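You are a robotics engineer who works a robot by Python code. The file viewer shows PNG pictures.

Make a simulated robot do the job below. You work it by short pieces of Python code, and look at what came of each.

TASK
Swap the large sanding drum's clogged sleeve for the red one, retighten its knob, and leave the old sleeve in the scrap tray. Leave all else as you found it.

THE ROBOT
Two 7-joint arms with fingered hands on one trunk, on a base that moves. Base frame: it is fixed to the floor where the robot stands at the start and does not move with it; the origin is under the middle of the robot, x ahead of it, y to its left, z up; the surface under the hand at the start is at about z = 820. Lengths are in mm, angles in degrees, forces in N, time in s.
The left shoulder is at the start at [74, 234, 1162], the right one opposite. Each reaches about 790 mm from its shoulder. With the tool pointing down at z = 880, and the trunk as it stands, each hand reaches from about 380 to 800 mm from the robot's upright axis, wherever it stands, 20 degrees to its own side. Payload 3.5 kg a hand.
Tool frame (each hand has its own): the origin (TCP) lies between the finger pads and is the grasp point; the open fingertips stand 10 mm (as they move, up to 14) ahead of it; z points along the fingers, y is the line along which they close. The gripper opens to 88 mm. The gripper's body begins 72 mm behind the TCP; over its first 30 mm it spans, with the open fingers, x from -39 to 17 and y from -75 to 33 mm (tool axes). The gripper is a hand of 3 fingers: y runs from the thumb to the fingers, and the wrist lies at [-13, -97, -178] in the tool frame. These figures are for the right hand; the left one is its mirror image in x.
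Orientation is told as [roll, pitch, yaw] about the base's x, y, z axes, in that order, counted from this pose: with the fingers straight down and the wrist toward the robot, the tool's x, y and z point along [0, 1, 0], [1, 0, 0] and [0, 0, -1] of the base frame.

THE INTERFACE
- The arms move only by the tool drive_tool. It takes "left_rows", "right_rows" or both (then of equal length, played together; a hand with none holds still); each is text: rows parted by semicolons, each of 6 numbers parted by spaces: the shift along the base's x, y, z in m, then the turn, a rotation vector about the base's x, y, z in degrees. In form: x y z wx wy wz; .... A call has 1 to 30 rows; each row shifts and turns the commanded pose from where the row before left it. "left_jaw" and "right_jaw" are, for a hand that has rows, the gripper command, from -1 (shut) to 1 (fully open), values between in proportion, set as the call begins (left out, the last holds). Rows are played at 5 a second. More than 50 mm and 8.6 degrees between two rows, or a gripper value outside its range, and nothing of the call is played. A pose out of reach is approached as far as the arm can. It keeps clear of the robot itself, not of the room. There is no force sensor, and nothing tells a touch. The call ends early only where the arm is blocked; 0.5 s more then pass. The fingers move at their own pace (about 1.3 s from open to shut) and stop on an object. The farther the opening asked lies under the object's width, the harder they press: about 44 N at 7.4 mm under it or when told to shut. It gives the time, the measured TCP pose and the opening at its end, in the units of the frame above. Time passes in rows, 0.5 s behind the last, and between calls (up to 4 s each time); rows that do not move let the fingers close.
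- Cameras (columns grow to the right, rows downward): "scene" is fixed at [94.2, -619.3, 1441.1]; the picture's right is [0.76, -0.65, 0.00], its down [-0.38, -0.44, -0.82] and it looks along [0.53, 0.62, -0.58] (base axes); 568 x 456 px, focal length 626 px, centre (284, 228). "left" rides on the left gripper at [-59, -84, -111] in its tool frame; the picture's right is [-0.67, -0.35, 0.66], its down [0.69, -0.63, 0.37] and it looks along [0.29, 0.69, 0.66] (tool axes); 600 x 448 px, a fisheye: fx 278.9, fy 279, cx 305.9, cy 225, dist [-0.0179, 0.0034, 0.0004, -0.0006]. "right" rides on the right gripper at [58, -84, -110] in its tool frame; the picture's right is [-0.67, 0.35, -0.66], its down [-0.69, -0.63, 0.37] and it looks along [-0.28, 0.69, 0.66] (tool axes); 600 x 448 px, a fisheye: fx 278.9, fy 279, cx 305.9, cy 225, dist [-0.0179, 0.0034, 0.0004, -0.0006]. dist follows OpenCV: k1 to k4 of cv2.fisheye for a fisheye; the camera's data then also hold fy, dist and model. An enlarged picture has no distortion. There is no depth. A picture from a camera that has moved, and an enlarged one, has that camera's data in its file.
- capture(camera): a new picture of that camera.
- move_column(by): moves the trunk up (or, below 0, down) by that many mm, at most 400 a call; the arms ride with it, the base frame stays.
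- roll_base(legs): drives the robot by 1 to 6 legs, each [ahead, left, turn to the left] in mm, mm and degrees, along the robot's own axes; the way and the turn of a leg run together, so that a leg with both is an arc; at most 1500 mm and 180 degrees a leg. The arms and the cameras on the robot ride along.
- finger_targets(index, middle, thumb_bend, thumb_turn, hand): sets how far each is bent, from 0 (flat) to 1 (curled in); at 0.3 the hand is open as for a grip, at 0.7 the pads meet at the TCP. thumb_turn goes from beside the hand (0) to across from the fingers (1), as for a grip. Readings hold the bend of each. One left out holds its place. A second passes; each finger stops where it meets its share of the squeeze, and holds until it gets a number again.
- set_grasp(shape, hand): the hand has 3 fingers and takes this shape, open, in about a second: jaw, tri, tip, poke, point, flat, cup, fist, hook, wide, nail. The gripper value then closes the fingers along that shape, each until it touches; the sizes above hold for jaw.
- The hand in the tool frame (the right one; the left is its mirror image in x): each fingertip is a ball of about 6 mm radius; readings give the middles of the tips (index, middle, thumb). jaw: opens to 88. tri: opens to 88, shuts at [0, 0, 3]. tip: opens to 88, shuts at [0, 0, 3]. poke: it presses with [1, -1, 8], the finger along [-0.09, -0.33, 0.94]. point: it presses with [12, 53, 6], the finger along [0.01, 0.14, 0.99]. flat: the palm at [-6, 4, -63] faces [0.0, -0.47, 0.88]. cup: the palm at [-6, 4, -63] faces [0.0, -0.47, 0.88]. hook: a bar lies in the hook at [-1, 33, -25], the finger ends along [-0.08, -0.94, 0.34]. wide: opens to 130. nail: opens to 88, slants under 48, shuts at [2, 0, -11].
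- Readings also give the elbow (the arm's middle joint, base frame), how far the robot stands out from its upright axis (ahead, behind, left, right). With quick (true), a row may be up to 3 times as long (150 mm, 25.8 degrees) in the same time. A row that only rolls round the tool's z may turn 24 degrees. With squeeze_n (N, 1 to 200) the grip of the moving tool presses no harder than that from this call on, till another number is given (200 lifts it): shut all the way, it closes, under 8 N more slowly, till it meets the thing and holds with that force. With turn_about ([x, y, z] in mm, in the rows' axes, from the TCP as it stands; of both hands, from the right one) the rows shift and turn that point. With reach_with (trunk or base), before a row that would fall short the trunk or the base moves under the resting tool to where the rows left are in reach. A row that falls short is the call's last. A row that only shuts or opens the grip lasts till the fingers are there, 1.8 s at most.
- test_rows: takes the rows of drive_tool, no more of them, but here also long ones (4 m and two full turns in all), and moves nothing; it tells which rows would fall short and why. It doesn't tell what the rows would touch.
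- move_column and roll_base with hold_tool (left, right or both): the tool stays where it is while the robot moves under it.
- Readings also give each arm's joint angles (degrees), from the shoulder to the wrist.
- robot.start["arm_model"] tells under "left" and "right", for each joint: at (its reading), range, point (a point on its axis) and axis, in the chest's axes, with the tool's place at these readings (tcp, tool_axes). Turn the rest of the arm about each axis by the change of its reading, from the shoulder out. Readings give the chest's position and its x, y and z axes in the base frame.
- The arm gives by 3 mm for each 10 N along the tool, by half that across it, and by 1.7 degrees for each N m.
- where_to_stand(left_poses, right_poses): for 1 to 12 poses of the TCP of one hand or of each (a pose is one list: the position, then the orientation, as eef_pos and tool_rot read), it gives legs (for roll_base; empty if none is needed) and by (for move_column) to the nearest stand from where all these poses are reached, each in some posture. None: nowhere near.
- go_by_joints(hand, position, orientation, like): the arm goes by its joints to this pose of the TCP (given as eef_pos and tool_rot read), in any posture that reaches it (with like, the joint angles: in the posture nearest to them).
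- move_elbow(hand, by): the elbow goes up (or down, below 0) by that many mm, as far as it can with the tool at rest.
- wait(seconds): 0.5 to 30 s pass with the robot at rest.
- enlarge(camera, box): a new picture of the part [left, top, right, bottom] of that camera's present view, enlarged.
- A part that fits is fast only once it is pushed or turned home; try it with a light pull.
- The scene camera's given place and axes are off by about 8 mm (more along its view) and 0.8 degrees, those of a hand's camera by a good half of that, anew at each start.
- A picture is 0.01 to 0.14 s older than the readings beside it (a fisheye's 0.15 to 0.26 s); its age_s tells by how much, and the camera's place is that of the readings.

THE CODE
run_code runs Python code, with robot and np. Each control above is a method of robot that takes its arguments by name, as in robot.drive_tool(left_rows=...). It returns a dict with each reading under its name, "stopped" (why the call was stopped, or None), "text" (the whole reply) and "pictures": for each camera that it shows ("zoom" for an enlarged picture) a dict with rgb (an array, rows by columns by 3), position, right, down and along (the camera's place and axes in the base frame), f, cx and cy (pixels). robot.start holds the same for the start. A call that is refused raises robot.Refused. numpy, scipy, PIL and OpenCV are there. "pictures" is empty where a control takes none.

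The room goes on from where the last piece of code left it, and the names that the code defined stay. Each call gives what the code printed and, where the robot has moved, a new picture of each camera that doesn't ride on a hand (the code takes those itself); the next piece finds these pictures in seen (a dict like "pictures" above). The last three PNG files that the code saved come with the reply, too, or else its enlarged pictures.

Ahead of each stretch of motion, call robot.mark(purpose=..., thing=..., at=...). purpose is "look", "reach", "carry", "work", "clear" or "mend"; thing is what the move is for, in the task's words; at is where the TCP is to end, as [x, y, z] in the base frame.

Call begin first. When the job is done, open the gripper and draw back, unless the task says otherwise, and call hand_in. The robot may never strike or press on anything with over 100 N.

Request:
begin()

```text
The code runs in /workdir/runs/start0.
time: 0.0
left_eef_pos: [465.0, 118.5, 1091.3]
left_tool_rot: [0.0, 0.1, 0.0]
left_width: 87.6
left_shape: jaw
left_bend: [0.3, 0.3, 0.3, 0.97]
left_fingertips: [[-5.2, 49.2, 2.3], [9.1, 49.4, 3.1], [-1.1, -50.4, 1.4]]
left_joint angles: [96.3, 62.6, -59.7, 124.0, 108.7, -113.7, 118.8]
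left_elbow: [308.2, 409.5, 1225.9]
right_eef_pos: [373.7, -314.7, 1108.6]
right_tool_rot: [-0.1, 0.1, 0.0]
right_width: 87.2
right_shape: jaw
right_bend: [0.3, 0.3, 0.3, 0.97]
right_fingertips: [[5.4, 48.6, 1.7], [-8.7, 50.1, 3.0], [0.3, -49.2, 0.9]]
right_joint angles: [36.9, 139.5, -17.5, 137.0, 120.6, -47.6, 58.0]
right_elbow: [20.7, -445.9, 1363.9]
trunk travel left (down, up): [-225.0, 230.0]
robot x, y, heading: [1.0, 0.5, -0.1]
stands out: [528.0, 230.0, 474.0, 523.0]
chest position: [15.0, -0.2, 1149.2]
chest axes: [[0.9899, 0.0001, -0.142], [0.0, 1.0, 0.0005], [0.142, -0.0005, 0.9899]]
at 0 s; pictures: scene
```

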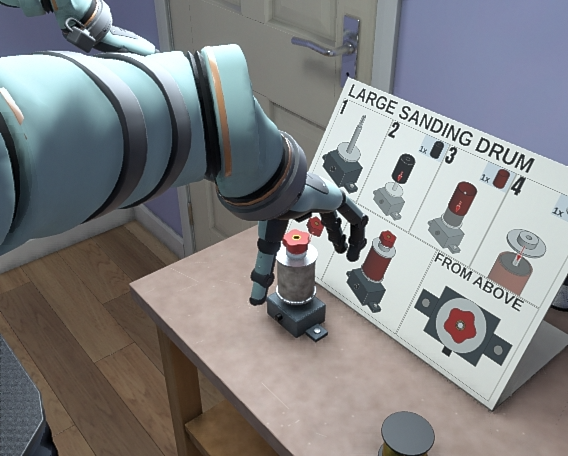

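```python
from PIL import Image
def save(p,name,s=1):
    im=Image.fromarray(p['rgb'])
    if s!=1: im=im.resize((int(im.width*s),int(im.height*s)),Image.LANCZOS)
    im.save(name)
r=robot.capture(camera='left'); pl=r['pictures']['left']; save(pl,'l.png',1.6)
r=robot.capture(camera='right'); pr=r['pictures']['right']; save(pr,'r.png',1.6)
r=robot.capture(camera='scene'); ps=r['pictures']['scene']; save(ps,'s.png',2)
for p in (pl,pr,ps): print({k:v for k,v in p.items() if k!='rgb'})
print(robot.start.keys()); print(robot.start['arm_model'])
```

```text
{'position': array([ 380.9,   58.6, 1203.2]), 'right': array([-0.3485, -0.6702, -0.6553]), 'down': array([-0.6298,  0.6852, -0.3658]), 'along': array([ 0.6942,  0.2851, -0.6609]), 'f': 278.9, 'cx': 305.9, 'cy': 225.0, 'fy': 279.0, 'dist': array([-0.0179,  0.0034,  0.0004, -0.0006]), 'model': 'fisheye', 'age_s': 0.203}
{'position': array([ 290.1, -256.1, 1219.3]), 'right': array([ 0.3503, -0.6702,  0.6543]), 'down': array([-0.6298, -0.6857, -0.3651]), 'along': array([ 0.6933, -0.2842, -0.6623]), 'f': 278.9, 'cx': 305.9, 'cy': 225.0, 'fy': 279.0, 'dist': array([-0.0179,  0.0034,  0.0004, -0.0006]), 'model': 'fisheye', 'age_s': 0.166}
{'position': array([  94.2, -619.3, 1441.1]), 'right': array([ 0.7559, -0.6547,  0.    ]), 'down': array([-0.3781, -0.4365, -0.8164]), 'along': array([ 0.5345,  0.6171, -0.5775]), 'f': 626.4, 'cx': 284.0, 'cy': 228.0, 'age_s': 0.044}
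dict_keys(['stopped', 'text', 'time', 'left_eef_pos', 'left_tool_rot', 'left_width', 'left_shape', 'left_bend', 'left_fingertips', 'left_joint angles', 'left_elbow', 'right_eef_pos', 'right_tool_rot', 'right_width', 'right_shape', 'right_bend', 'right_fingertips', 'right_joint angles', 'right_elbow', 'trunk travel left (down, up)', 'robot x, y, heading', 'stands out', 'chest position', 'chest axes', 'pictures', 'arm_model'])
{'left': {'at': [96.26, 62.56, -59.7, 124.03, 108.73, -113.73, 118.85], 'range': [[-66.0, 170.0], [-23.0, 147.0], [-147.0, 147.0], [2.0, 144.0], [-164.0, 164.0], [-164.0, 164.0], [-172.0, 172.0]], 'point': [[37.2, 173.6, 0.8], [56.9, 234.5, 21.9], [120.0, 293.8, 47.7], [283.1, 410.8, 118.3], [315.1, 324.2, 144.1], [328.6, 132.3, 172.0], [367.6, 132.3, 133.3]], 'axis': [[0.0006, -0.9555, -0.295], [-0.1113, -0.2933, 0.9495], [-0.6977, -0.6574, -0.2848], [0.4532, -0.0971, -0.8861], [-0.0694, 0.9872, -0.1436], [-0.8895, 0.417, -0.1868], [-0.71, 0.0003, 0.7042]], 'slides': [False, False, False, False, False, False, False], 'tcp': [449.9, 119.5, 9.9], 'tool_axes': [[-0.0007, 1.0, -0.0011], [0.9897, 0.0008, 0.1432], [0.1432, -0.001, -0.9897]]}, 'right': {'at': [36.92, 139.47, -17.55, 137.01, 120.63, -47.63, 57.96], 'range': [[-66.0, 170.0], [-23.0, 147.0], [-147.0, 147.0], [2.0, 144.0], [-164.0, 164.0], [-164.0, 164.0], [-172.0, 172.0]], 'point': [[37.2, -172.4, 1.0], [49.1, -238.6, 4.9], [20.0, -300.2, 64.3], [-21.6, -445.1, 214.4], [70.0, -416.6, 217.0], [237.1, -325.7, 176.8], [276.1, -325.7, 138.1]], 'axis': [[-0.0008, -0.9552, 0.296], [-0.7981, -0.1778, -0.5757], [-0.3224, -0.6812, 0.6573], [-0.2447, 0.7308, 0.6373], [0.8594, 0.4678, -0.2065], [0.8724, -0.4588, 0.1688], [0.7098, 0.0002, -0.7044]], 'slides': [False, False, False, False, False, False, False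], 'tcp': [358.4, -313.0, 14.7], 'tool_axes': [[-0.0006, 1.0, -0.0003], [0.9897, 0.0006, 0.1429], [0.1429, -0.0002, -0.9897]]}}
at 0 s; pictures: l.png, r.png, s.png
```

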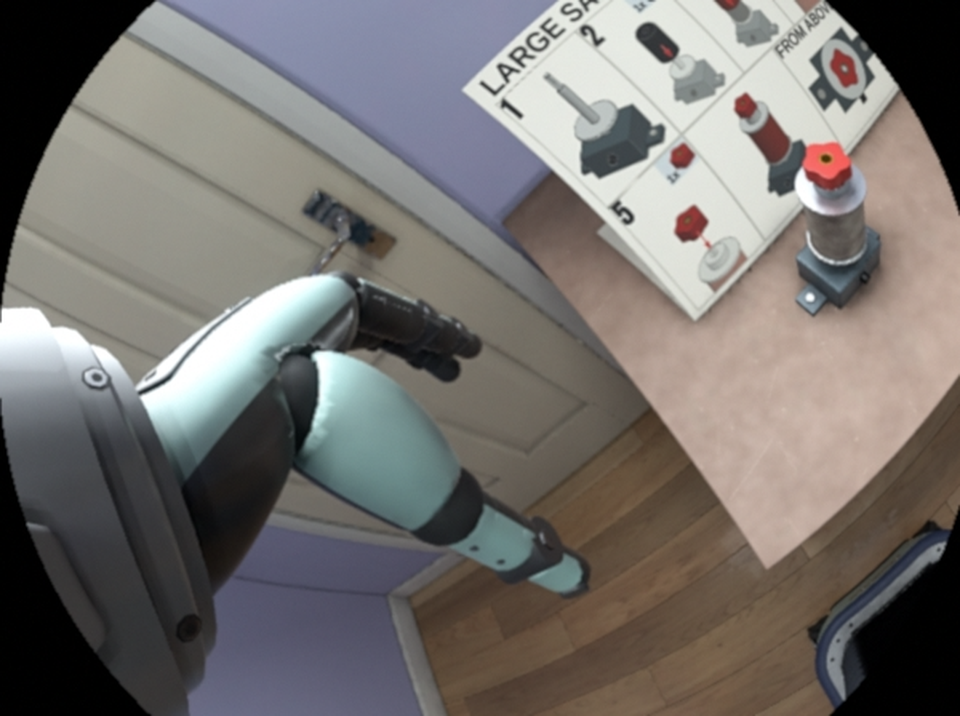

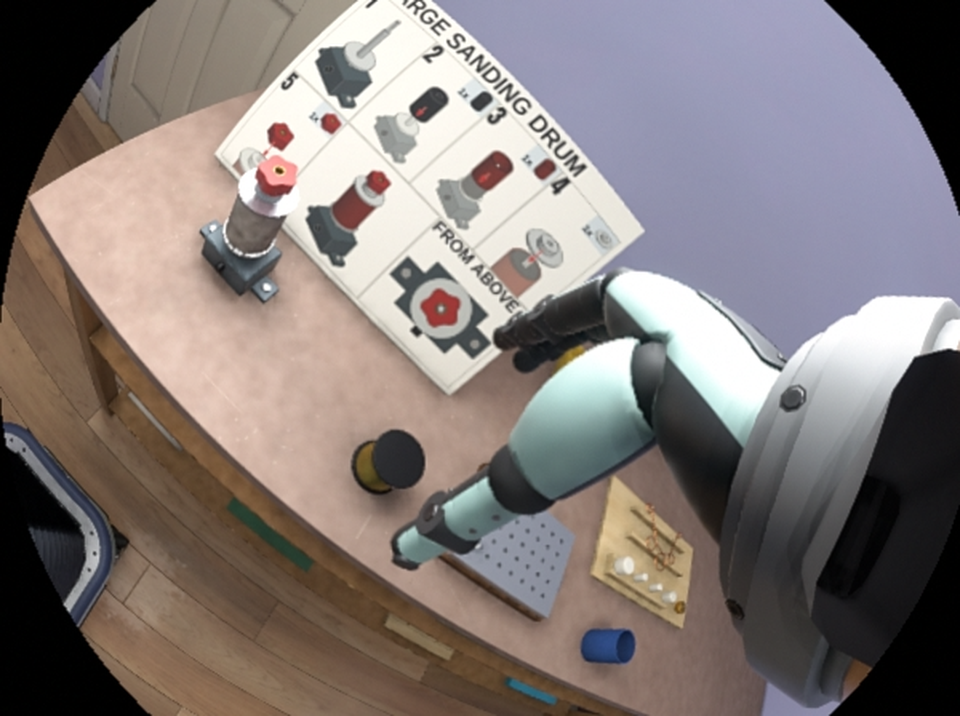

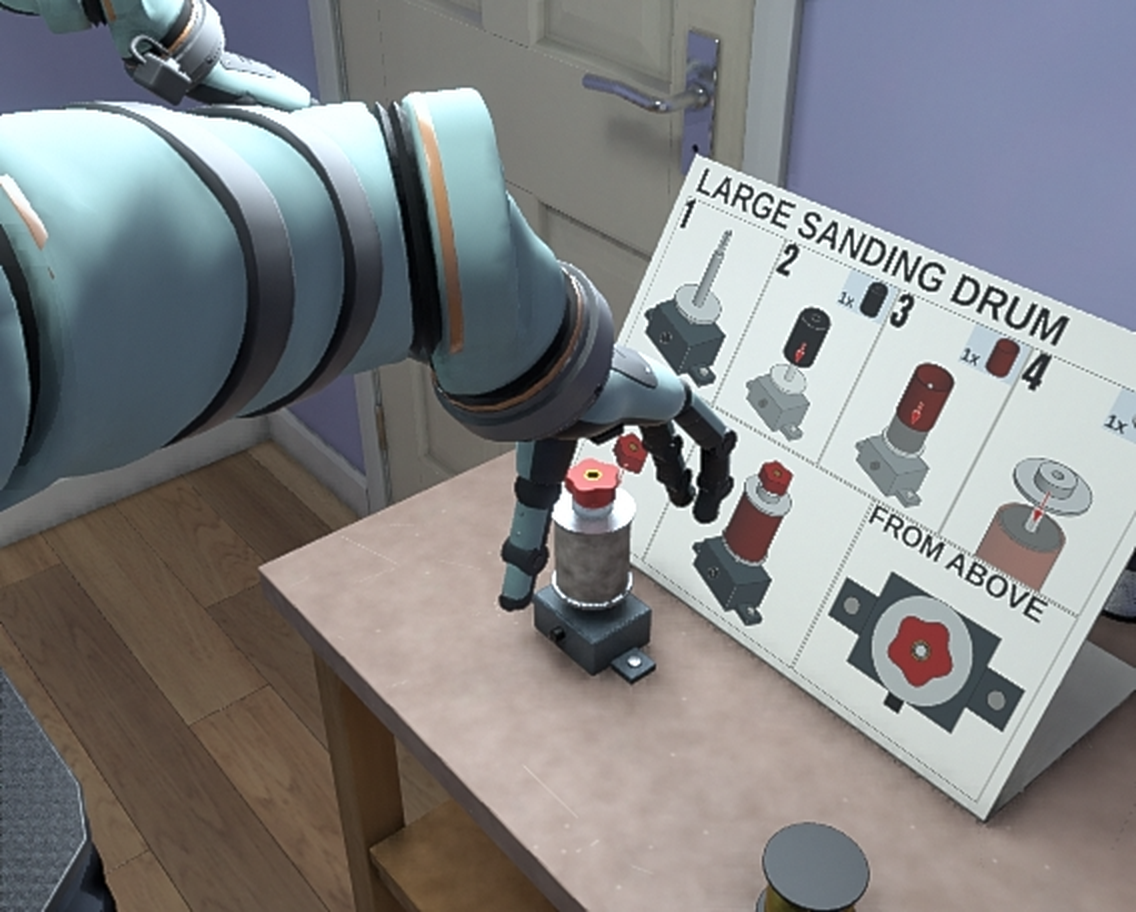

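```python
def zoom(cam,box,name):
    r=robot.enlarge(camera=cam,box=box); p=r['pictures']['zoom']; save(p,name); print(name,p['rgb'].shape,{k:v for k,v in p.items() if k!='rgb'}); return p
z1=zoom('scene',[310,70,568,420],'z1.png')
z2=zoom('scene',[245,215,355,350],'z2.png')
z3=zoom('right',[200,200,480,448],'z3.png')
```

```text
z1.png (456, 568, 3) {'position': array([  94.2, -619.3, 1441.1]), 'right': array([ 0.7559, -0.6547,  0.    ]), 'down': array([-0.3781, -0.4365, -0.8164]), 'along': array([ 0.5345,  0.6171, -0.5775]), 'f': 816.1, 'cx': 198.0, 'cy': 205.9, 'age_s': 0.044}
z2.png (456, 568, 3) {'position': array([  94.2, -619.3, 1441.1]), 'right': array([ 0.7559, -0.6547,  0.    ]), 'down': array([-0.3781, -0.4365, -0.8164]), 'along': array([ 0.5345,  0.6171, -0.5775]), 'f': 2115.9, 'cx': 230.0, 'cy': 43.9, 'age_s': 0.044}
z3.png (600, 600, 3) {'position': array([ 290.1, -256.1, 1219.3]), 'right': array([ 0.3503, -0.6702,  0.6543]), 'down': array([-0.6298, -0.6857, -0.3651]), 'along': array([ 0.6933, -0.2842, -0.6623]), 'f': 384.3, 'cx': 205.8, 'cy': 67.7, 'age_s': 0.166}
at 0 s; pictures: z1.png, z2.png, z3.png
```

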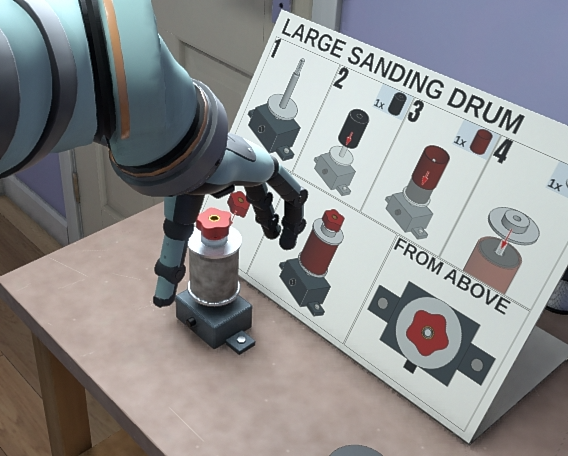

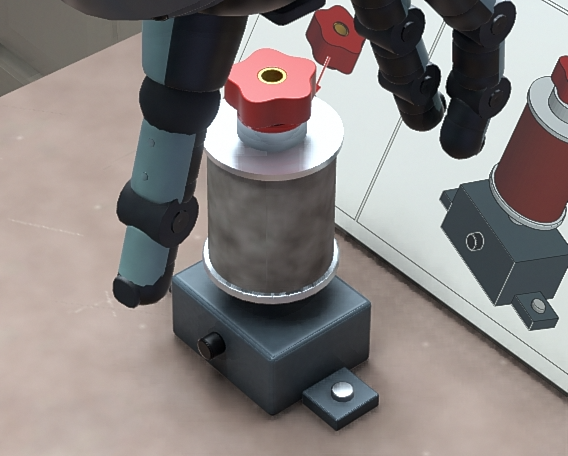

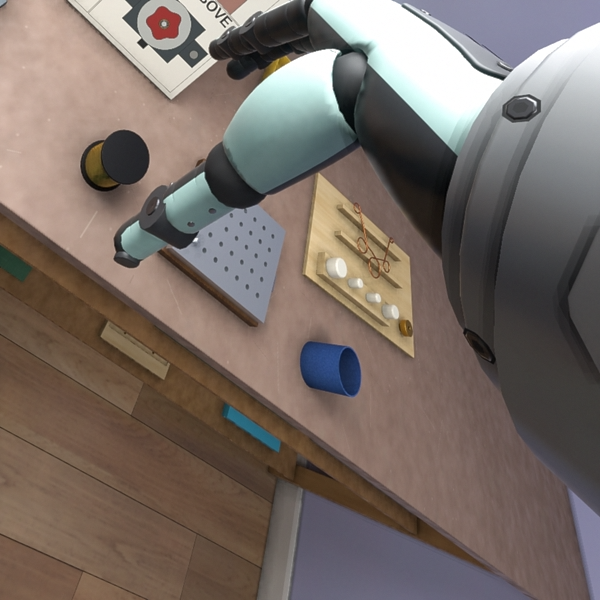

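```python
z1=zoom('right',[260,240,380,360],'z1.png')
z2=zoom('right',[20,180,320,448],'z2.png')
z3=zoom('right',[290,150,430,290],'z3.png')
```

```text
z1.png (600, 600, 3) {'position': array([ 290.1, -256.1, 1219.3]), 'right': array([ 0.3503, -0.6702,  0.6543]), 'down': array([-0.6298, -0.6857, -0.3651]), 'along': array([ 0.6933, -0.2842, -0.6623]), 'f': 1226.6, 'cx': 228.3, 'cy': -66.5, 'age_s': 0.166}
z2.png (600, 600, 3) {'position': array([ 290.1, -256.1, 1219.3]), 'right': array([ 0.3503, -0.6702,  0.6543]), 'down': array([-0.6298, -0.6857, -0.3651]), 'along': array([ 0.6933, -0.2842, -0.6623]), 'f': 248.1, 'cx': 531.9, 'cy': 67.7, 'age_s': 0.166}
z3.png (600, 600, 3) {'position': array([ 290.1, -256.1, 1219.3]), 'right': array([ 0.3503, -0.6702,  0.6543]), 'down': array([-0.6298, -0.6857, -0.3651]), 'along': array([ 0.6933, -0.2842, -0.6623]), 'f': 1083.7, 'cx': 64.3, 'cy': 322.2, 'age_s': 0.166}
at 0 s; pictures: z1.png, z2.png, z3.png
```

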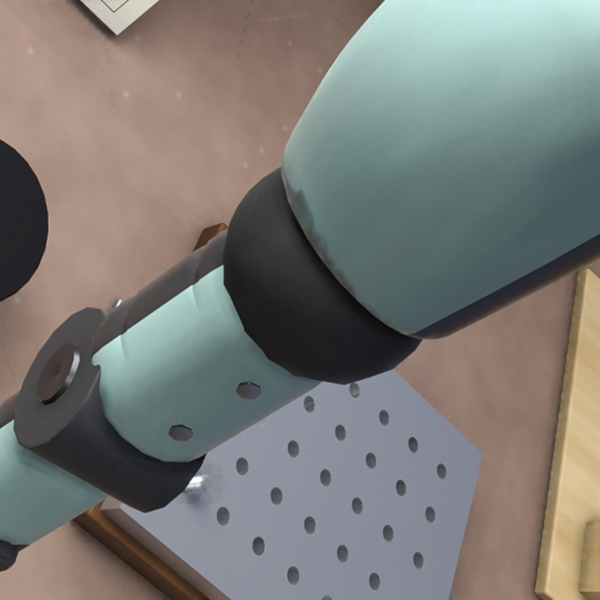

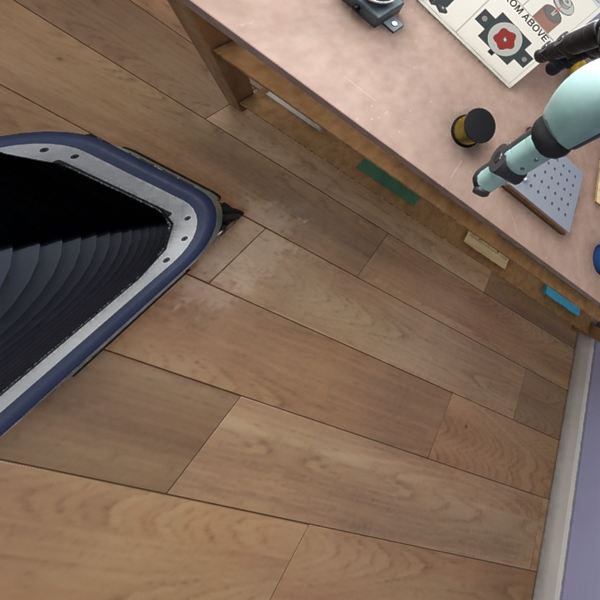

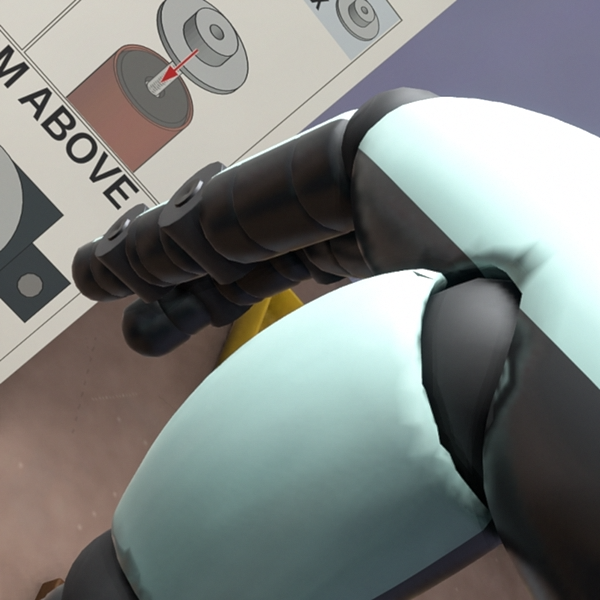

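```python
import cv2
from scipy.spatial.transform import Rotation as Rot
def ray(p,u,v):
    x=(u-p['cx'])/p['f']; y=(v-p['cy'])/p.get('fy',p['f'])
    if p.get('model')=='fisheye':
        td=np.hypot(x,y); t=td; k=p['dist']
        for _ in range(20):
            t=td/(1+k[0]*t**2+k[1]*t**4+k[2]*t**6+k[3]*t**8)
        d=np.array([np.sin(t)*x/max(td,1e-9),np.sin(t)*y/max(td,1e-9),np.cos(t)])
    else: d=np.array([x,y,1.]); d/=np.linalg.norm(d)
    return d[0]*np.array(p['right'])+d[1]*np.array(p['down'])+d[2]*np.array(p['along'])
def atz(p,u,v,z):
    d=ray(p,u,v); o=np.array(p['position']); return o+d*(z-o[2])/d[2]
def proj(p,X):
    d=np.array(X,float)-p['position']; c=np.array([d@p['right'],d@p['down'],d@p['along']])
    if p.get('model')=='fisheye':
        r=np.hypot(c[0],c[1]); t=np.arctan2(r,c[2]); k=p['dist']
        td=t*(1+k[0]*t**2+k[1]*t**4+k[2]*t**6+k[3]*t**8)
        return np.array([p['cx']+p['f']*td*c[0]/r,p['cy']+p['fy']*td*c[1]/r])
    return np.array([p['cx']+p['f']*c[0]/c[2],p['cy']+p['f']*c[1]/c[2]])
def tri(obs):
    A=np.zeros((3,3));b=np.zeros(3)
    for p,u,v in obs:
        d=ray(p,u,v);M=np.eye(3)-np.outer(d,d);A+=M;b+=M@p['position']
    X=np.linalg.solve(A,b)
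    return X,[round(float(np.linalg.norm(np.cross(X-p['position'],ray(p,u,v)))),1) for p,u,v in obs]
np.set_printoptions(precision=1,suppress=True)
print('knob',tri([(pl,826/1.6,158/1.6),(pr,279/1.6,171/1.6),(ps,296.5,237.5)]))
print('corner',tri([(pl,767/1.6,569/1.6),(pr,30/1.6,199/1.6),(ps,130,284)]))
print('poster corner R',tri([(pr,450/1.6,393/1.6),(ps,493,410)]))
print('poster corner L',tri([(pl,695/1.6,320/1.6),(pr,215/1.6,155/1.6)]))
print('poster top L',tri([(pl,463/1.6,90/1.6),(ps,348,77)]))
print('spool top',tri([(pr,398/1.6,458/1.6),(ps,408,433)]))
print('bolt R',tri([(pr,267/1.6,288/1.6),(ps,317.5,331)]))
print('bolt L',tri([(pr,213/1.6,231/1.6),(pl,811/1.6,297/1.6)]))
for n,(u,v) in dict(blue=(590,647),yellow=(570,358),edge1=(230,440),edge2=(450,612),edge3=(640,714),plate1=(545,618),plate2=(575,537),plate3=(440,555),board1=(591,572),board2=(684,627),board3=(612,478)).items():
    print(n,atz(pr,u/1.6,v/1.6,820))
print(atz(ps,130,284,820),atz(ps,290,455,820),atz(pl,503/1.6,217/1.6,820))
zl=zoom('left',[470,70,570,210],'z1.png')
zr=zoom('right',[110,80,200,200],'z2.png')
zp=zoom('right',[130,0,410,250],'z3.png')
```

```text
knob (array([ 539.4, -127.9,  959. ]), [1.0, 2.8, 2.3])
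corner (array([397.3, 101.6, 808.5]), [6.7, 3.0, 3.8])
poster corner R (array([ 625.2, -407.2,  807. ]), [3.3, 3.3])
poster corner L (array([616.5,  11.4, 819. ]), [1.1, 1.1])
poster top L (array([ 768. ,    8.7, 1079.5]), [3.0, 3.0])
spool top (array([ 486.2, -379.2,  852.6]), [1.4, 1.4])
bolt R (array([ 550.2, -166.7,  810.1]), [1.1, 1.1])
bolt L (array([539.2, -81.2, 825.3]), [1.3, 1.3])
blue [ 446.8 -774.5  820. ]
yellow [ 851.  -553.8  820. ]
edge1 [ 401.4 -248.1  820. ]
edge2 [ 396.2 -528.4  820. ]
edge3 [ 378.1 -966.6  820. ]
plate1 [ 451.1 -666.5  820. ]
plate2 [ 580.8 -673.7  820. ]
plate3 [ 445.4 -486.8  820. ]
board1 [ 550.5 -728.2  820. ]
board2 [  575.2 -1058.4   820. ]
board3 [ 720.4 -721.3  820. ]
[394.8  86.3 820. ] [ 382.  -297.4  820. ] [991.8  83.3 820. ]
z1.png (600, 600, 3) {'position': array([ 380.9,   58.6, 1203.2]), 'right': array([-0.3, -0.7, -0.7]), 'down': array([-0.6,  0.7, -0.4]), 'along': array([ 0.7,  0.3, -0.7]), 'f': 546.3, 'cx': -367.9, 'cy': 600.6, 'age_s': 0.203}
z2.png (600, 600, 3) {'position': array([ 290.1, -256.1, 1219.3]), 'right': array([ 0.4, -0.7,  0.7]), 'down': array([-0.6, -0.7, -0.4]), 'along': array([ 0.7, -0.3, -0.7]), 'f': 950.8, 'cx': 957.1, 'cy': 690.0, 'age_s': 0.166}
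z3.png (600, 600, 3) {'position': array([ 290.1, -256.1, 1219.3]), 'right': array([ 0.4, -0.7,  0.7]), 'down': array([-0.6, -0.7, -0.4]), 'along': array([ 0.7, -0.3, -0.7]), 'f': 380.0, 'cx': 398.8, 'cy': 535.0, 'age_s': 0.166}
at 0 s; pictures: z1.png, z2.png, z3.png
```

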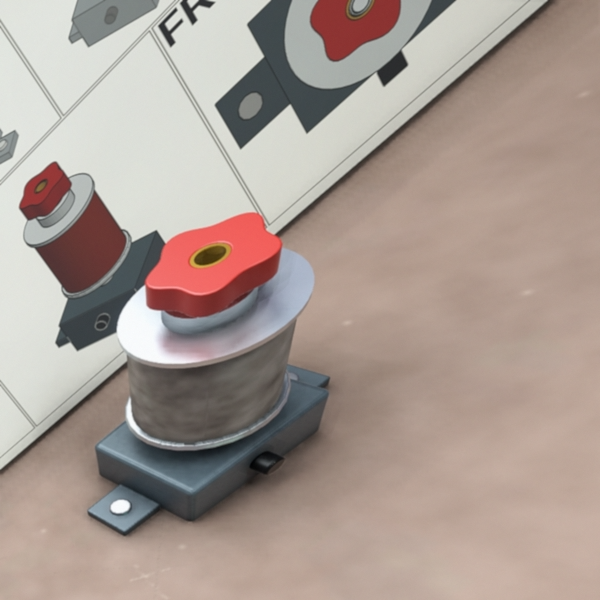

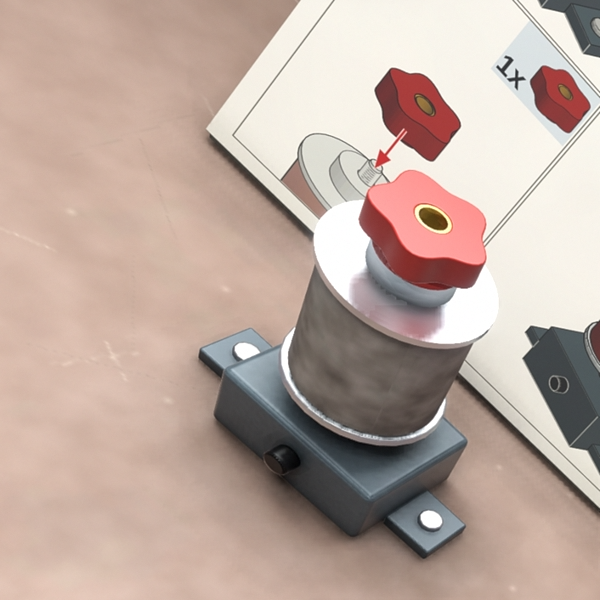

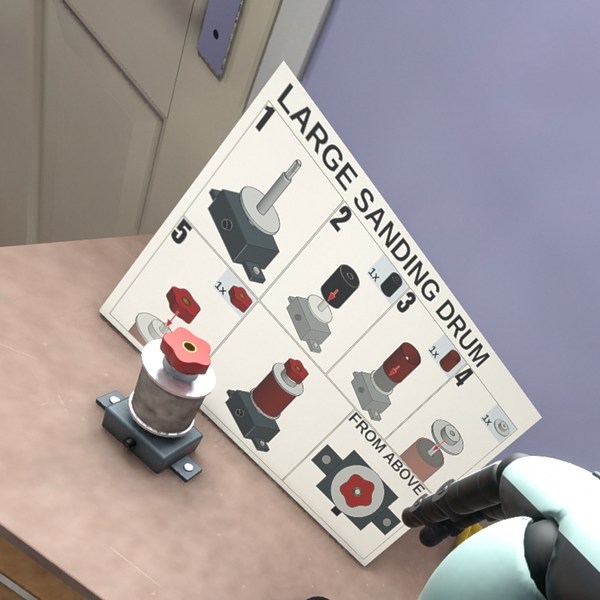

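```python
z1=zoom('scene',[315,90,455,230],'z1.png')
z2=zoom('scene',[420,160,568,300],'z2.png')
z3=zoom('scene',[478,230,568,420],'z3.png')
```

```text
z1.png (456, 568, 3) {'position': array([  94.2, -619.3, 1441.1]), 'right': array([ 0.8, -0.7,  0. ]), 'down': array([-0.4, -0.4, -0.8]), 'along': array([ 0.5,  0.6, -0.6]), 'f': 2040.4, 'cx': -45.0, 'cy': 449.5, 'age_s': 0.044}
z2.png (456, 568, 3) {'position': array([  94.2, -619.3, 1441.1]), 'right': array([ 0.8, -0.7,  0. ]), 'down': array([-0.4, -0.4, -0.8]), 'along': array([ 0.5,  0.6, -0.6]), 'f': 2040.4, 'cx': -357.0, 'cy': 221.5, 'age_s': 0.044}
z3.png (456, 568, 3) {'position': array([  94.2, -619.3, 1441.1]), 'right': array([ 0.8, -0.7,  0. ]), 'down': array([-0.4, -0.4, -0.8]), 'along': array([ 0.5,  0.6, -0.6]), 'f': 1503.4, 'cx': -113.6, 'cy': -4.8, 'age_s': 0.044}
at 0 s; pictures: z1.png, z2.png, z3.png
```

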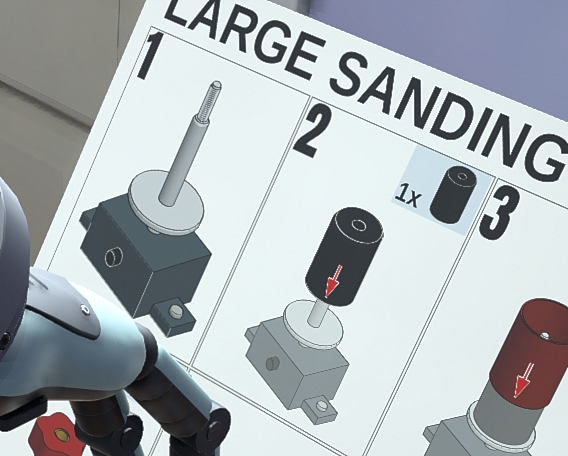

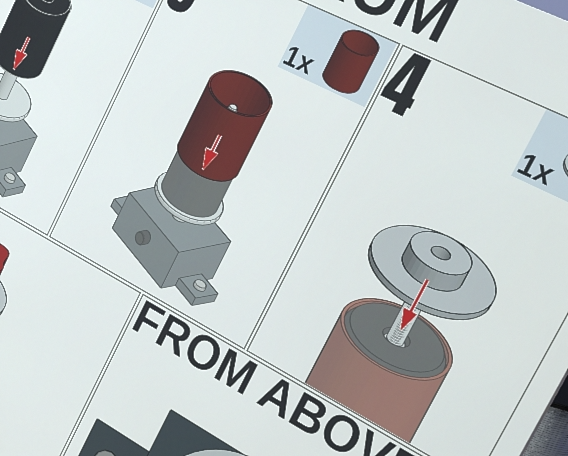

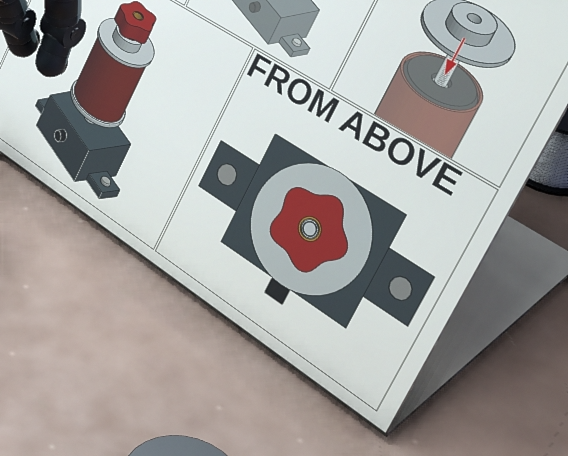

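```python
z1=zoom('right',[350,280,490,448],'z1.png')
z2=zoom('right',[40,200,220,380],'z2.png')
z3=zoom('scene',[255,220,340,305],'z3.png')
```

```text
z1.png (600, 600, 3) {'position': array([ 290.1, -256.1, 1219.3]), 'right': array([ 0.4, -0.7,  0.7]), 'down': array([-0.6, -0.7, -0.4]), 'along': array([ 0.7, -0.3, -0.7]), 'f': 520.0, 'cx': -33.2, 'cy': -105.0, 'age_s': 0.166}
z2.png (600, 600, 3) {'position': array([ 290.1, -256.1, 1219.3]), 'right': array([ 0.4, -0.7,  0.7]), 'down': array([-0.6, -0.7, -0.4]), 'along': array([ 0.7, -0.3, -0.7]), 'f': 263.0, 'cx': 563.8, 'cy': 35.9, 'age_s': 0.166}
z3.png (456, 568, 3) {'position': array([  94.2, -619.3, 1441.1]), 'right': array([ 0.8, -0.7,  0. ]), 'down': array([-0.4, -0.4, -0.8]), 'along': array([ 0.5,  0.6, -0.6]), 'f': 3360.6, 'cx': 211.6, 'cy': 42.9, 'age_s': 0.044}
at 0 s; pictures: z1.png, z2.png, z3.png
```

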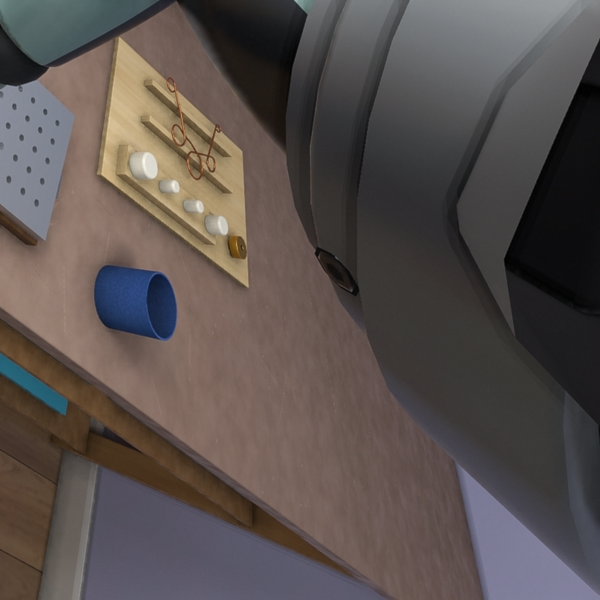

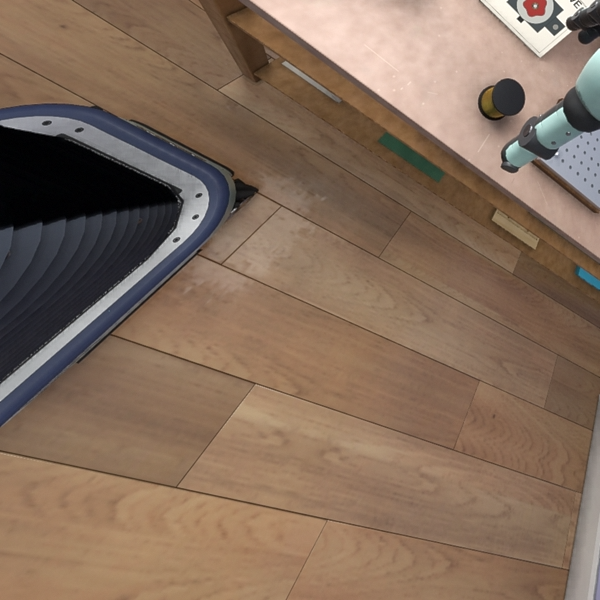

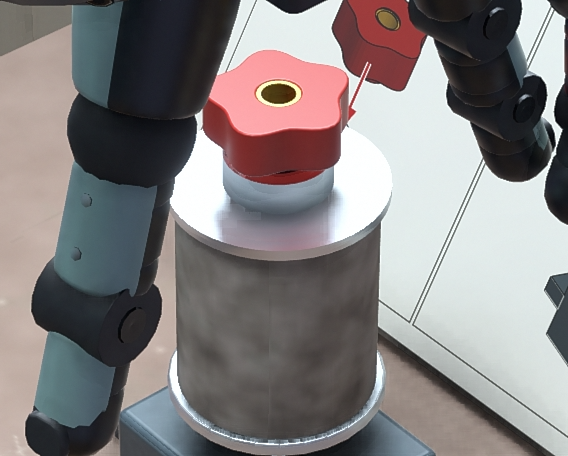

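```python
S=robot.start
def fmt(rows): return '; '.join(' '.join(f'{v:.6f}' for v in r) for r in rows)
K=np.array([539.,-128,960])
for hand in ('right','left'):
    p0=np.array(S[hand+'_eef_pos'])
    for sgn in (1,-1):
        rows=[list((K+[0,0,60]-p0)/1000)+[0,0,0],[0,0,-.06,0,0,0]]+[[0,0,0,0,0,sgn*10]]*22
        r=robot.test_rows(**{hand+'_rows':fmt(rows)})
        print(hand,sgn,r['text'][:900]);print()
```

```text
right 1 right hand would fall short: row 18, 19, 20, 21, 22, 23, 24 (row 18: joint 5 at its end (1 is at the shoulder); short by 3.0 mm and 10.0 degrees; another posture of the arm reaches the last pose; with reach_with the robot looks for a place from which the rows are in reach)
right fingertips at the last pose, as now bent (base frame): [[504.0, -162.0, 960.0], [494.0, -152.0, 959.0], [576.0, -95.0, 961.0]]

right -1 right hand would fall short: row 13, 14, 15, 16, 17, 18, 19, 20, 21, 22, 23, 24 (row 13: joint 5, 7 at its end (1 is at the shoulder); short by 2.0 mm and 11.0 degrees; another posture of the arm reaches the last pose; with reach_with the robot looks for a place from which the rows are in reach)
right fingertips at the last pose, as now bent (base frame): [[497.0, -99.0, 960.0], [506.0, -88.0, 959.0], [577.0, -159.0, 961.0]]

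left 1 left hand would fall short: row 8, 9, 10, 11, 12, 13, 14, 15, 16, 17, 18, 19, 20, 21, 22, 23, 24 (row 8: the arm would meet the robot's body; short by 1.0 mm and 13.0 degrees; the last pose is in reach with the trunk moved by -150.0 mm; with reach_with the robot looks for a place from which the rows are in reach)
left fingertips at the last pose, as now bent (base frame): [[496.0, -155.0, 960.0], [505.0, -167.0, 959.0], [575.0, -95.0, 961.0]]

left -1 left hand would fall short: row 15, 16, 17, 18, 19, 20, 21, 22, 23, 24 (row 15: the arm is stretched; short by 2.0 mm and 12.0 degrees; no clear posture reaches the last pose from here; it does with the base 200.0 mm ahead and 0.0 to the left; with reach_with the robot looks for a place from which the rows are in reach)
left fingertips at the last pose, as now bent (base frame): [[503.0, -92.0, 960.0], [493.0, -102.0, 959.0], [575.0, -160.0, 961.0]]
at 0 s; pictures: scene
```

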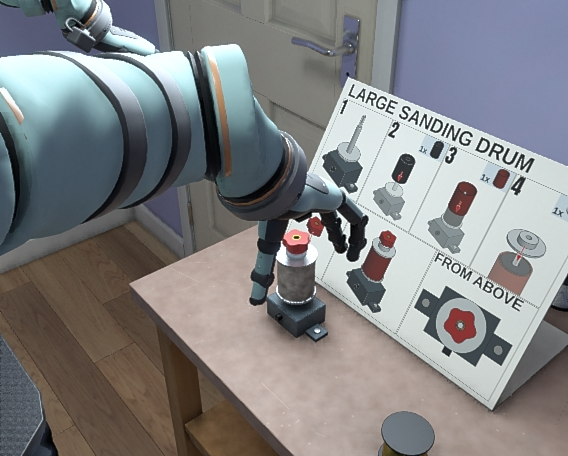

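```python
np.set_printoptions(precision=2,suppress=True)
def projN(p,X):
    d=np.asarray(X,float)-np.array(p['position']); c=np.stack([d@np.array(p['right']),d@np.array(p['down']),d@np.array(p['along'])],-1)
    if p.get('model')=='fisheye':
        r=np.hypot(c[...,0],c[...,1])+1e-9; t=np.arctan2(r,c[...,2]); k=p['dist']
        td=t*(1+k[0]*t**2+k[1]*t**4+k[2]*t**6+k[3]*t**8)
        return np.stack([p['cx']+p['f']*td*c[...,0]/r,p['cy']+p['fy']*td*c[...,1]/r],-1)
    return np.stack([p['cx']+p['f']*c[...,0]/c[...,2],p['cy']+p['f']*c[...,1]/c[...,2]],-1)
def ortho(p,c,z,half=30,res=0.15,grid=10):
    # top view: up = +x, left = +y
    n=int(2*half/res); a=(np.arange(n)-n/2+.5)*res
    X=np.stack([c[0]-a[:,None]+0*a[None,:],c[1]-a[None,:]+0*a[:,None],np.full((n,n),z)],-1)
    uv=projN(p,X).astype(np.float32)-0.5
    im=cv2.remap(np.ascontiguousarray(p['rgb']),uv[...,0],uv[...,1],cv2.INTER_CUBIC)
    if grid:
        ov=im.copy()
        for g in np.arange(-(half//grid)*grid,half+1e-6,grid):
            i=int(round(n/2+g/res)); col=(0,255,0) if abs(g)>1e-6 else (0,255,255)
            cv2.line(ov,(i,0),(i,n),col,1); cv2.line(ov,(0,i),(n,i),col,1)
        im=cv2.addWeighted(im,.7,ov,.3,0)
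    return im
zs=z3
zr=zoom('right',[150,85,200,135],'z1.png'); zl=zoom('left',[490,75,545,130],'z2.png')
ims=[ortho(p,(539.4,-127.9),959) for p in (zs,zr,zl)]
Image.fromarray(np.hstack(ims)).save('o.png')
```

```text
z1.png (600, 600, 3) {'position': array([ 290.1, -256.1, 1219.3]), 'right': array([ 0.35, -0.67,  0.65]), 'down': array([-0.63, -0.69, -0.37]), 'along': array([ 0.69, -0.28, -0.66]), 'f': 2083.4, 'cx': 1467.7, 'cy': 1327.3, 'age_s': 0.166}
z2.png (600, 600, 3) {'position': array([ 380.9,   58.6, 1203.2]), 'right': array([-0.35, -0.67, -0.66]), 'down': array([-0.63,  0.69, -0.37]), 'along': array([ 0.69,  0.29, -0.66]), 'f': 1040.0, 'cx': -860.2, 'cy': 979.5, 'age_s': 0.203}
at 0 s; pictures: z1.png, z2.png, o.png
```

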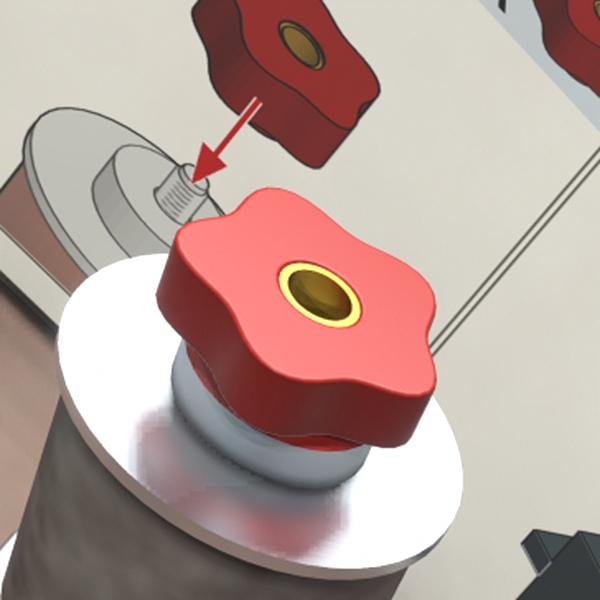

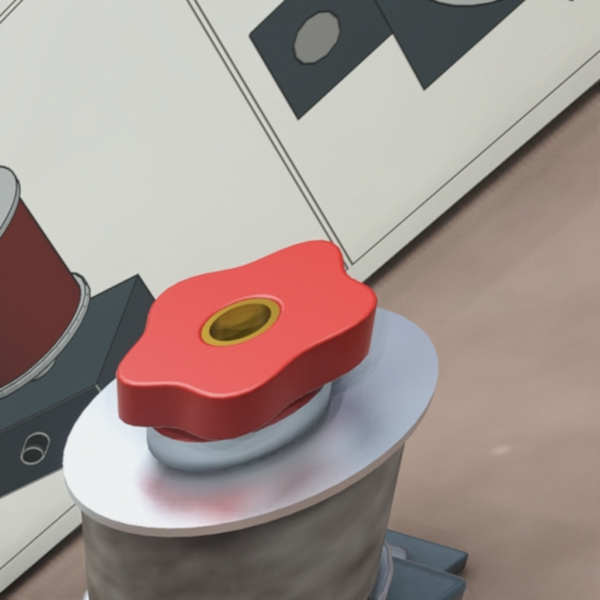

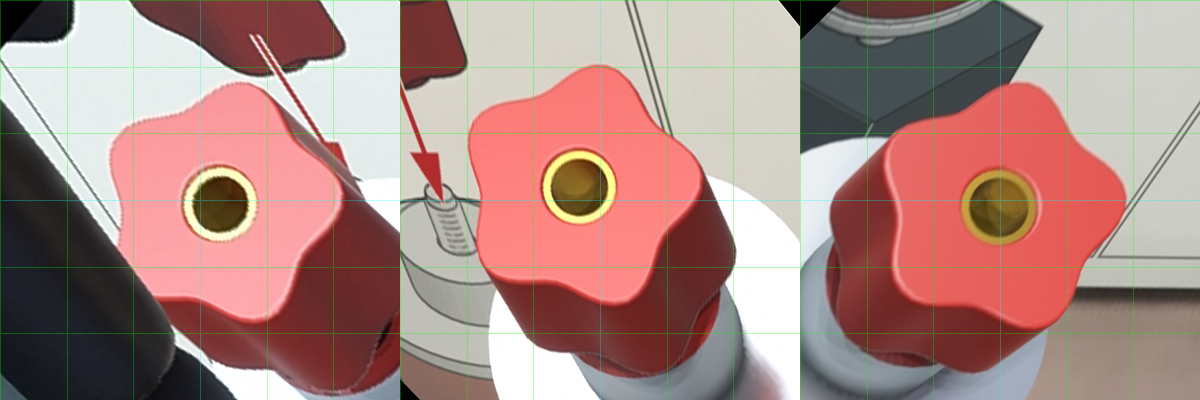

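```python
R0=np.array([[0,1,0],[1,0,0],[0,0,-1.]])
def RM(rpy): return Rot.from_euler('xyz',rpy,degrees=True).as_matrix()@R0
def RPY(R): return Rot.from_matrix(R@R0.T).as_euler('xyz',degrees=True)
last=dict(S)
cmd={h:[np.array(S[h+'_eef_pos'],float),RM(S[h+'_tool_rot'])] for h in ('left','right')}
def st(r=None,hands=('right',)):
    r=r or last
    print('t',r['time'],'stopped',r['stopped'])
    for h in hands:
        print(h,r[h+'_eef_pos'],r[h+'_tool_rot'],'w',r[h+'_width'],'| cmd',cmd[h][0],RPY(cmd[h][1]))
        print('   tips',r[h+'_fingertips'],'bend',r[h+'_bend'],'q',r[h+'_joint angles'],'elb',r[h+'_elbow'])
def seg(p0,Ra,p1,Rb,step=35,astep=8,n=None,ease=False):
    rv=Rot.from_matrix(Rb@Ra.T).as_rotvec(degrees=True); d=np.array(p1,float)-p0
    if n is None: n=max(1,int(np.ceil(max(np.linalg.norm(d)/step,np.linalg.norm(rv)/astep)-1e-9)))
    return [list(d/n/1000)+list(rv/n) for _ in range(n)]
def plan(h,wps):
    p,R=cmd[h]; rows=[]
    for w in wps:
        p1=np.array(w[0],float); R1=R if w[1] is None else (RM(w[1]) if np.ndim(w[1])==1 else w[1])
        kw=w[2] if len(w)>2 else {}
        rows+=seg(p,R,p1,R1,**kw); p,R=p1,R1
    return rows
def apply(h,rows):
    p,R=cmd[h]
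    for r in rows:
        p=p+np.array(r[:3])*1000; R=Rot.from_rotvec(r[3:],degrees=True).as_matrix()@R
    cmd[h]=[p,R]
def sync(h): cmd[h]=[np.array(last[h+'_eef_pos'],float),RM(last[h+'_tool_rot'])]
def drive(h,rows,jaw=None,quiet=False,**kw):
    global last
    a={h+'_rows':fmt(rows)}
    if jaw is not None: a[h+'_jaw']=float(jaw)
    r=robot.drive_tool(**a,**kw); last=r; apply(h,rows)
    if r['stopped'] or 'short' in r['text']: print('!!!',r['text'][:600])
    if not quiet: st(r,(h,))
    return r
def go(h,wps,jaw=None,**kw): return drive(h,plan(h,wps),jaw,**kw)
def test(h,wps):
    r=robot.test_rows(**{h+'_rows':fmt(plan(h,wps))}); print(r['text'][:500])
shots=[]
def cap(cam,name=None,s=1.6):
    r=robot.capture(camera=cam); p=r['pictures'][cam]
    if name: save(p,name,s)
    return p
def zoom(cam,box,name=None):
    r=robot.enlarge(camera=cam,box=[int(round(b)) for b in box]); p=r['pictures']['zoom']
    if name: save(p,name)
    return p
robot.mark(purpose='reach',thing='knob',at=[539,-128,955])
r=go('right',[([455,-225,1100],[0,0,-45])])
print(r['text'])
p1=cap('right','r.png',2)
```

```text
t 1.9 stopped None
right [453.5, -223.4, 1101.1] [0.0, -0.1, -44.9] w 87.3 | cmd [ 455. -225. 1100.] [  0.   0. -45.]
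   tips [[5.4, 48.6, 1.7], [-8.7, 50.1, 3.0], [0.3, -49.2, 0.9]] bend [0.3, 0.3, 0.3, 0.97] q [-42.9, 146.4, 70.8, 114.7, 123.7, -107.4, 145.6] elb [216.0, -399.3, 1335.1]
time: 1.9
left_eef_pos: [463.3, 118.4, 1093.2]
left_tool_rot: [0.0, 0.0, 0.0]
left_width: 87.6
left_shape: jaw
left_bend: [0.3, 0.3, 0.3, 0.97]
left_fingertips: [[-5.2, 49.2, 2.3], [9.1, 49.4, 3.1], [-1.1, -50.4, 1.4]]
left_joint angles: [96.4, 62.6, -59.8, 124.2, 108.9, -113.8, 119.1]
left_elbow: [311.0, 409.8, 1224.1]
right_eef_pos: [453.5, -223.4, 1101.1]
right_tool_rot: [0.0, -0.1, -44.9]
right_width: 87.3
right_shape: jaw
right_bend: [0.3, 0.3, 0.3, 0.97]
right_fingertips: [[5.4, 48.6, 1.7], [-8.7, 50.1, 3.0], [0.3, -49.2, 0.9]]
right_joint angles: [-42.9, 146.4, 70.8, 114.7, 123.7, -107.4, 145.6]
right_elbow: [216.0, -399.3, 1335.1]
right joints allow a turn about the tool's z of: [0.0, -120.0]
trunk travel left (down, up): [-225.0, 230.0]
robot x, y, heading: [1.0, 0.5, -0.1]
stands out: [527.0, 230.0, 474.0, 475.0]
chest position: [15.1, 0.0, 1149.4]
chest axes: [[0.9899, 0.0, -0.142], [0.0001, 1.0, 0.0004], [0.142, -0.0004, 0.9899]]
at 2 s; pictures: scene, r.png
```

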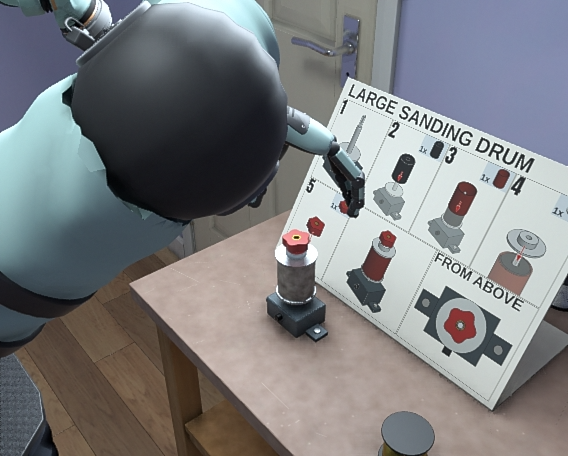

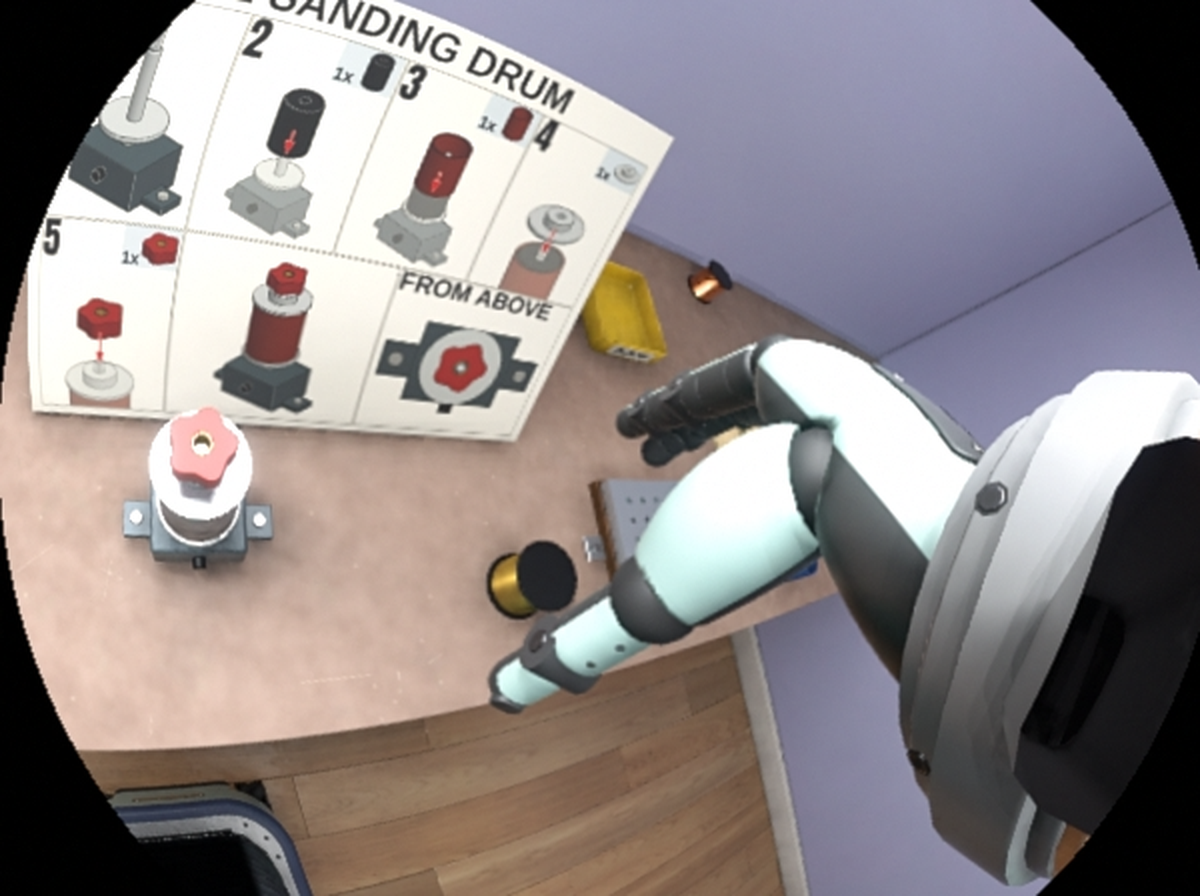

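```python
z1=zoom('right',[280,110,380,200],'z1.png')
z2=zoom('right',[230,200,430,330],'z2.png')
zk1=zoom('right',[55,195,145,295],'z3.png')
pl2=cap('left')
for n,(u,v) in dict(t1=(665,358),t2=(597,352),t3=(645,272),t4=(610,263),spool=(702,295),wall=(880,358)).items(): print(n,atz(p1,u/2,v/2,820))
```

```text
t1 [ 746.01 -674.86  820.  ]
t2 [ 731.26 -548.53  820.  ]
t3 [ 895.93 -691.47  820.  ]
t4 [ 887.7  -618.08  820.  ]
spool [ 894.84 -828.65  820.  ]
wall [  974.03 -1809.62   820.  ]
at 2 s; pictures: z1.png, z2.png, z3.png
```

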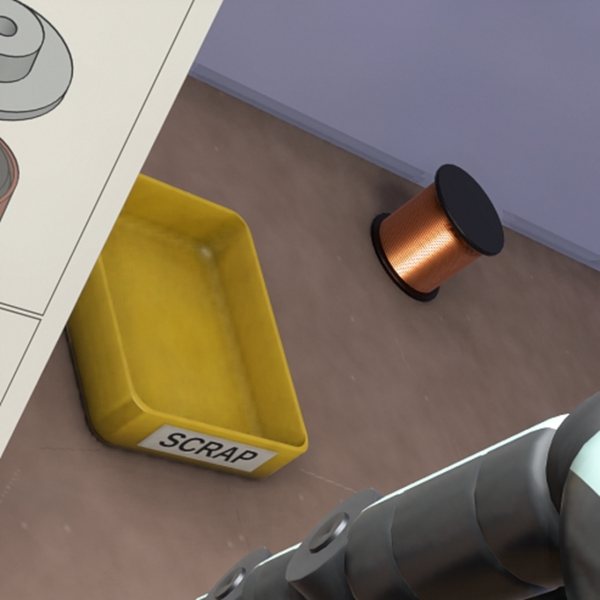

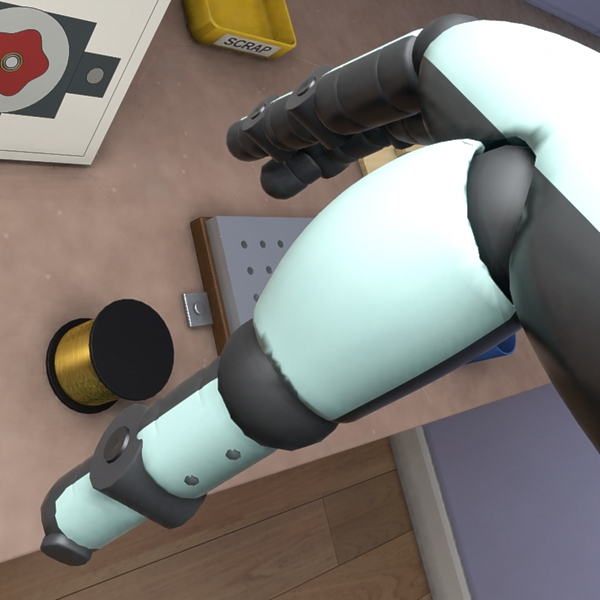

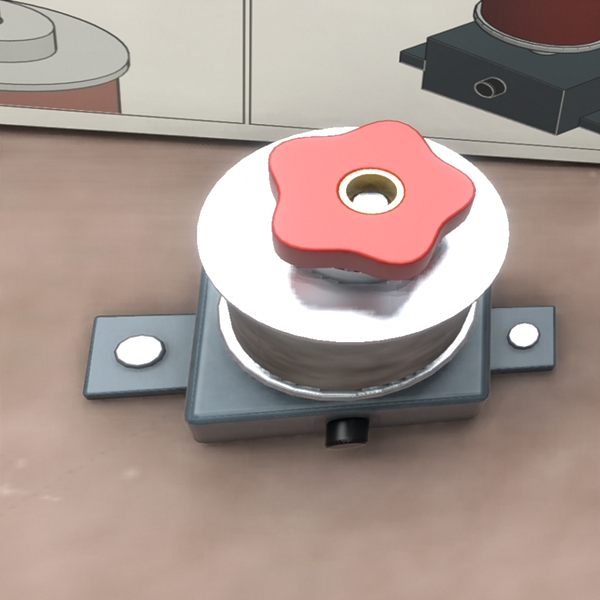

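```python
def topmap(p,z=815,x0=300,x1=1100,y0=-1900,y1=200,res=1.5):
    xs=np.arange(x1,x0,-res); ys=np.arange(y1,y0,-res)
    X=np.stack([xs[:,None]+0*ys[None,:],ys[None,:]+0*xs[:,None],np.full((len(xs),len(ys)),z)],-1)
    uv=projN(p,X).astype(np.float32)-.5
    im=cv2.remap(np.ascontiguousarray(p['rgb']),uv[...,0],uv[...,1],cv2.INTER_CUBIC)
    for x in range(int(np.ceil(x0/100)*100),x1,100):
        i=int((x1-x)/res); cv2.line(im,(0,i),(12,i),(0,255,0),1); cv2.putText(im,str(x),(14,i+4),0,.4,(0,255,0))
    for y in range(int(np.ceil(y0/100)*100),y1,100):
        j=int((y1-y)/res); cv2.line(im,(j,0),(j,12),(0,255,0),1); cv2.putText(im,str(y),(j-15,24),0,.4,(0,255,0))
    return im
Image.fromarray(np.vstack([topmap(pr),topmap(p1)])).save('o.png')
```

```text
at 2 s; pictures: o.png
```

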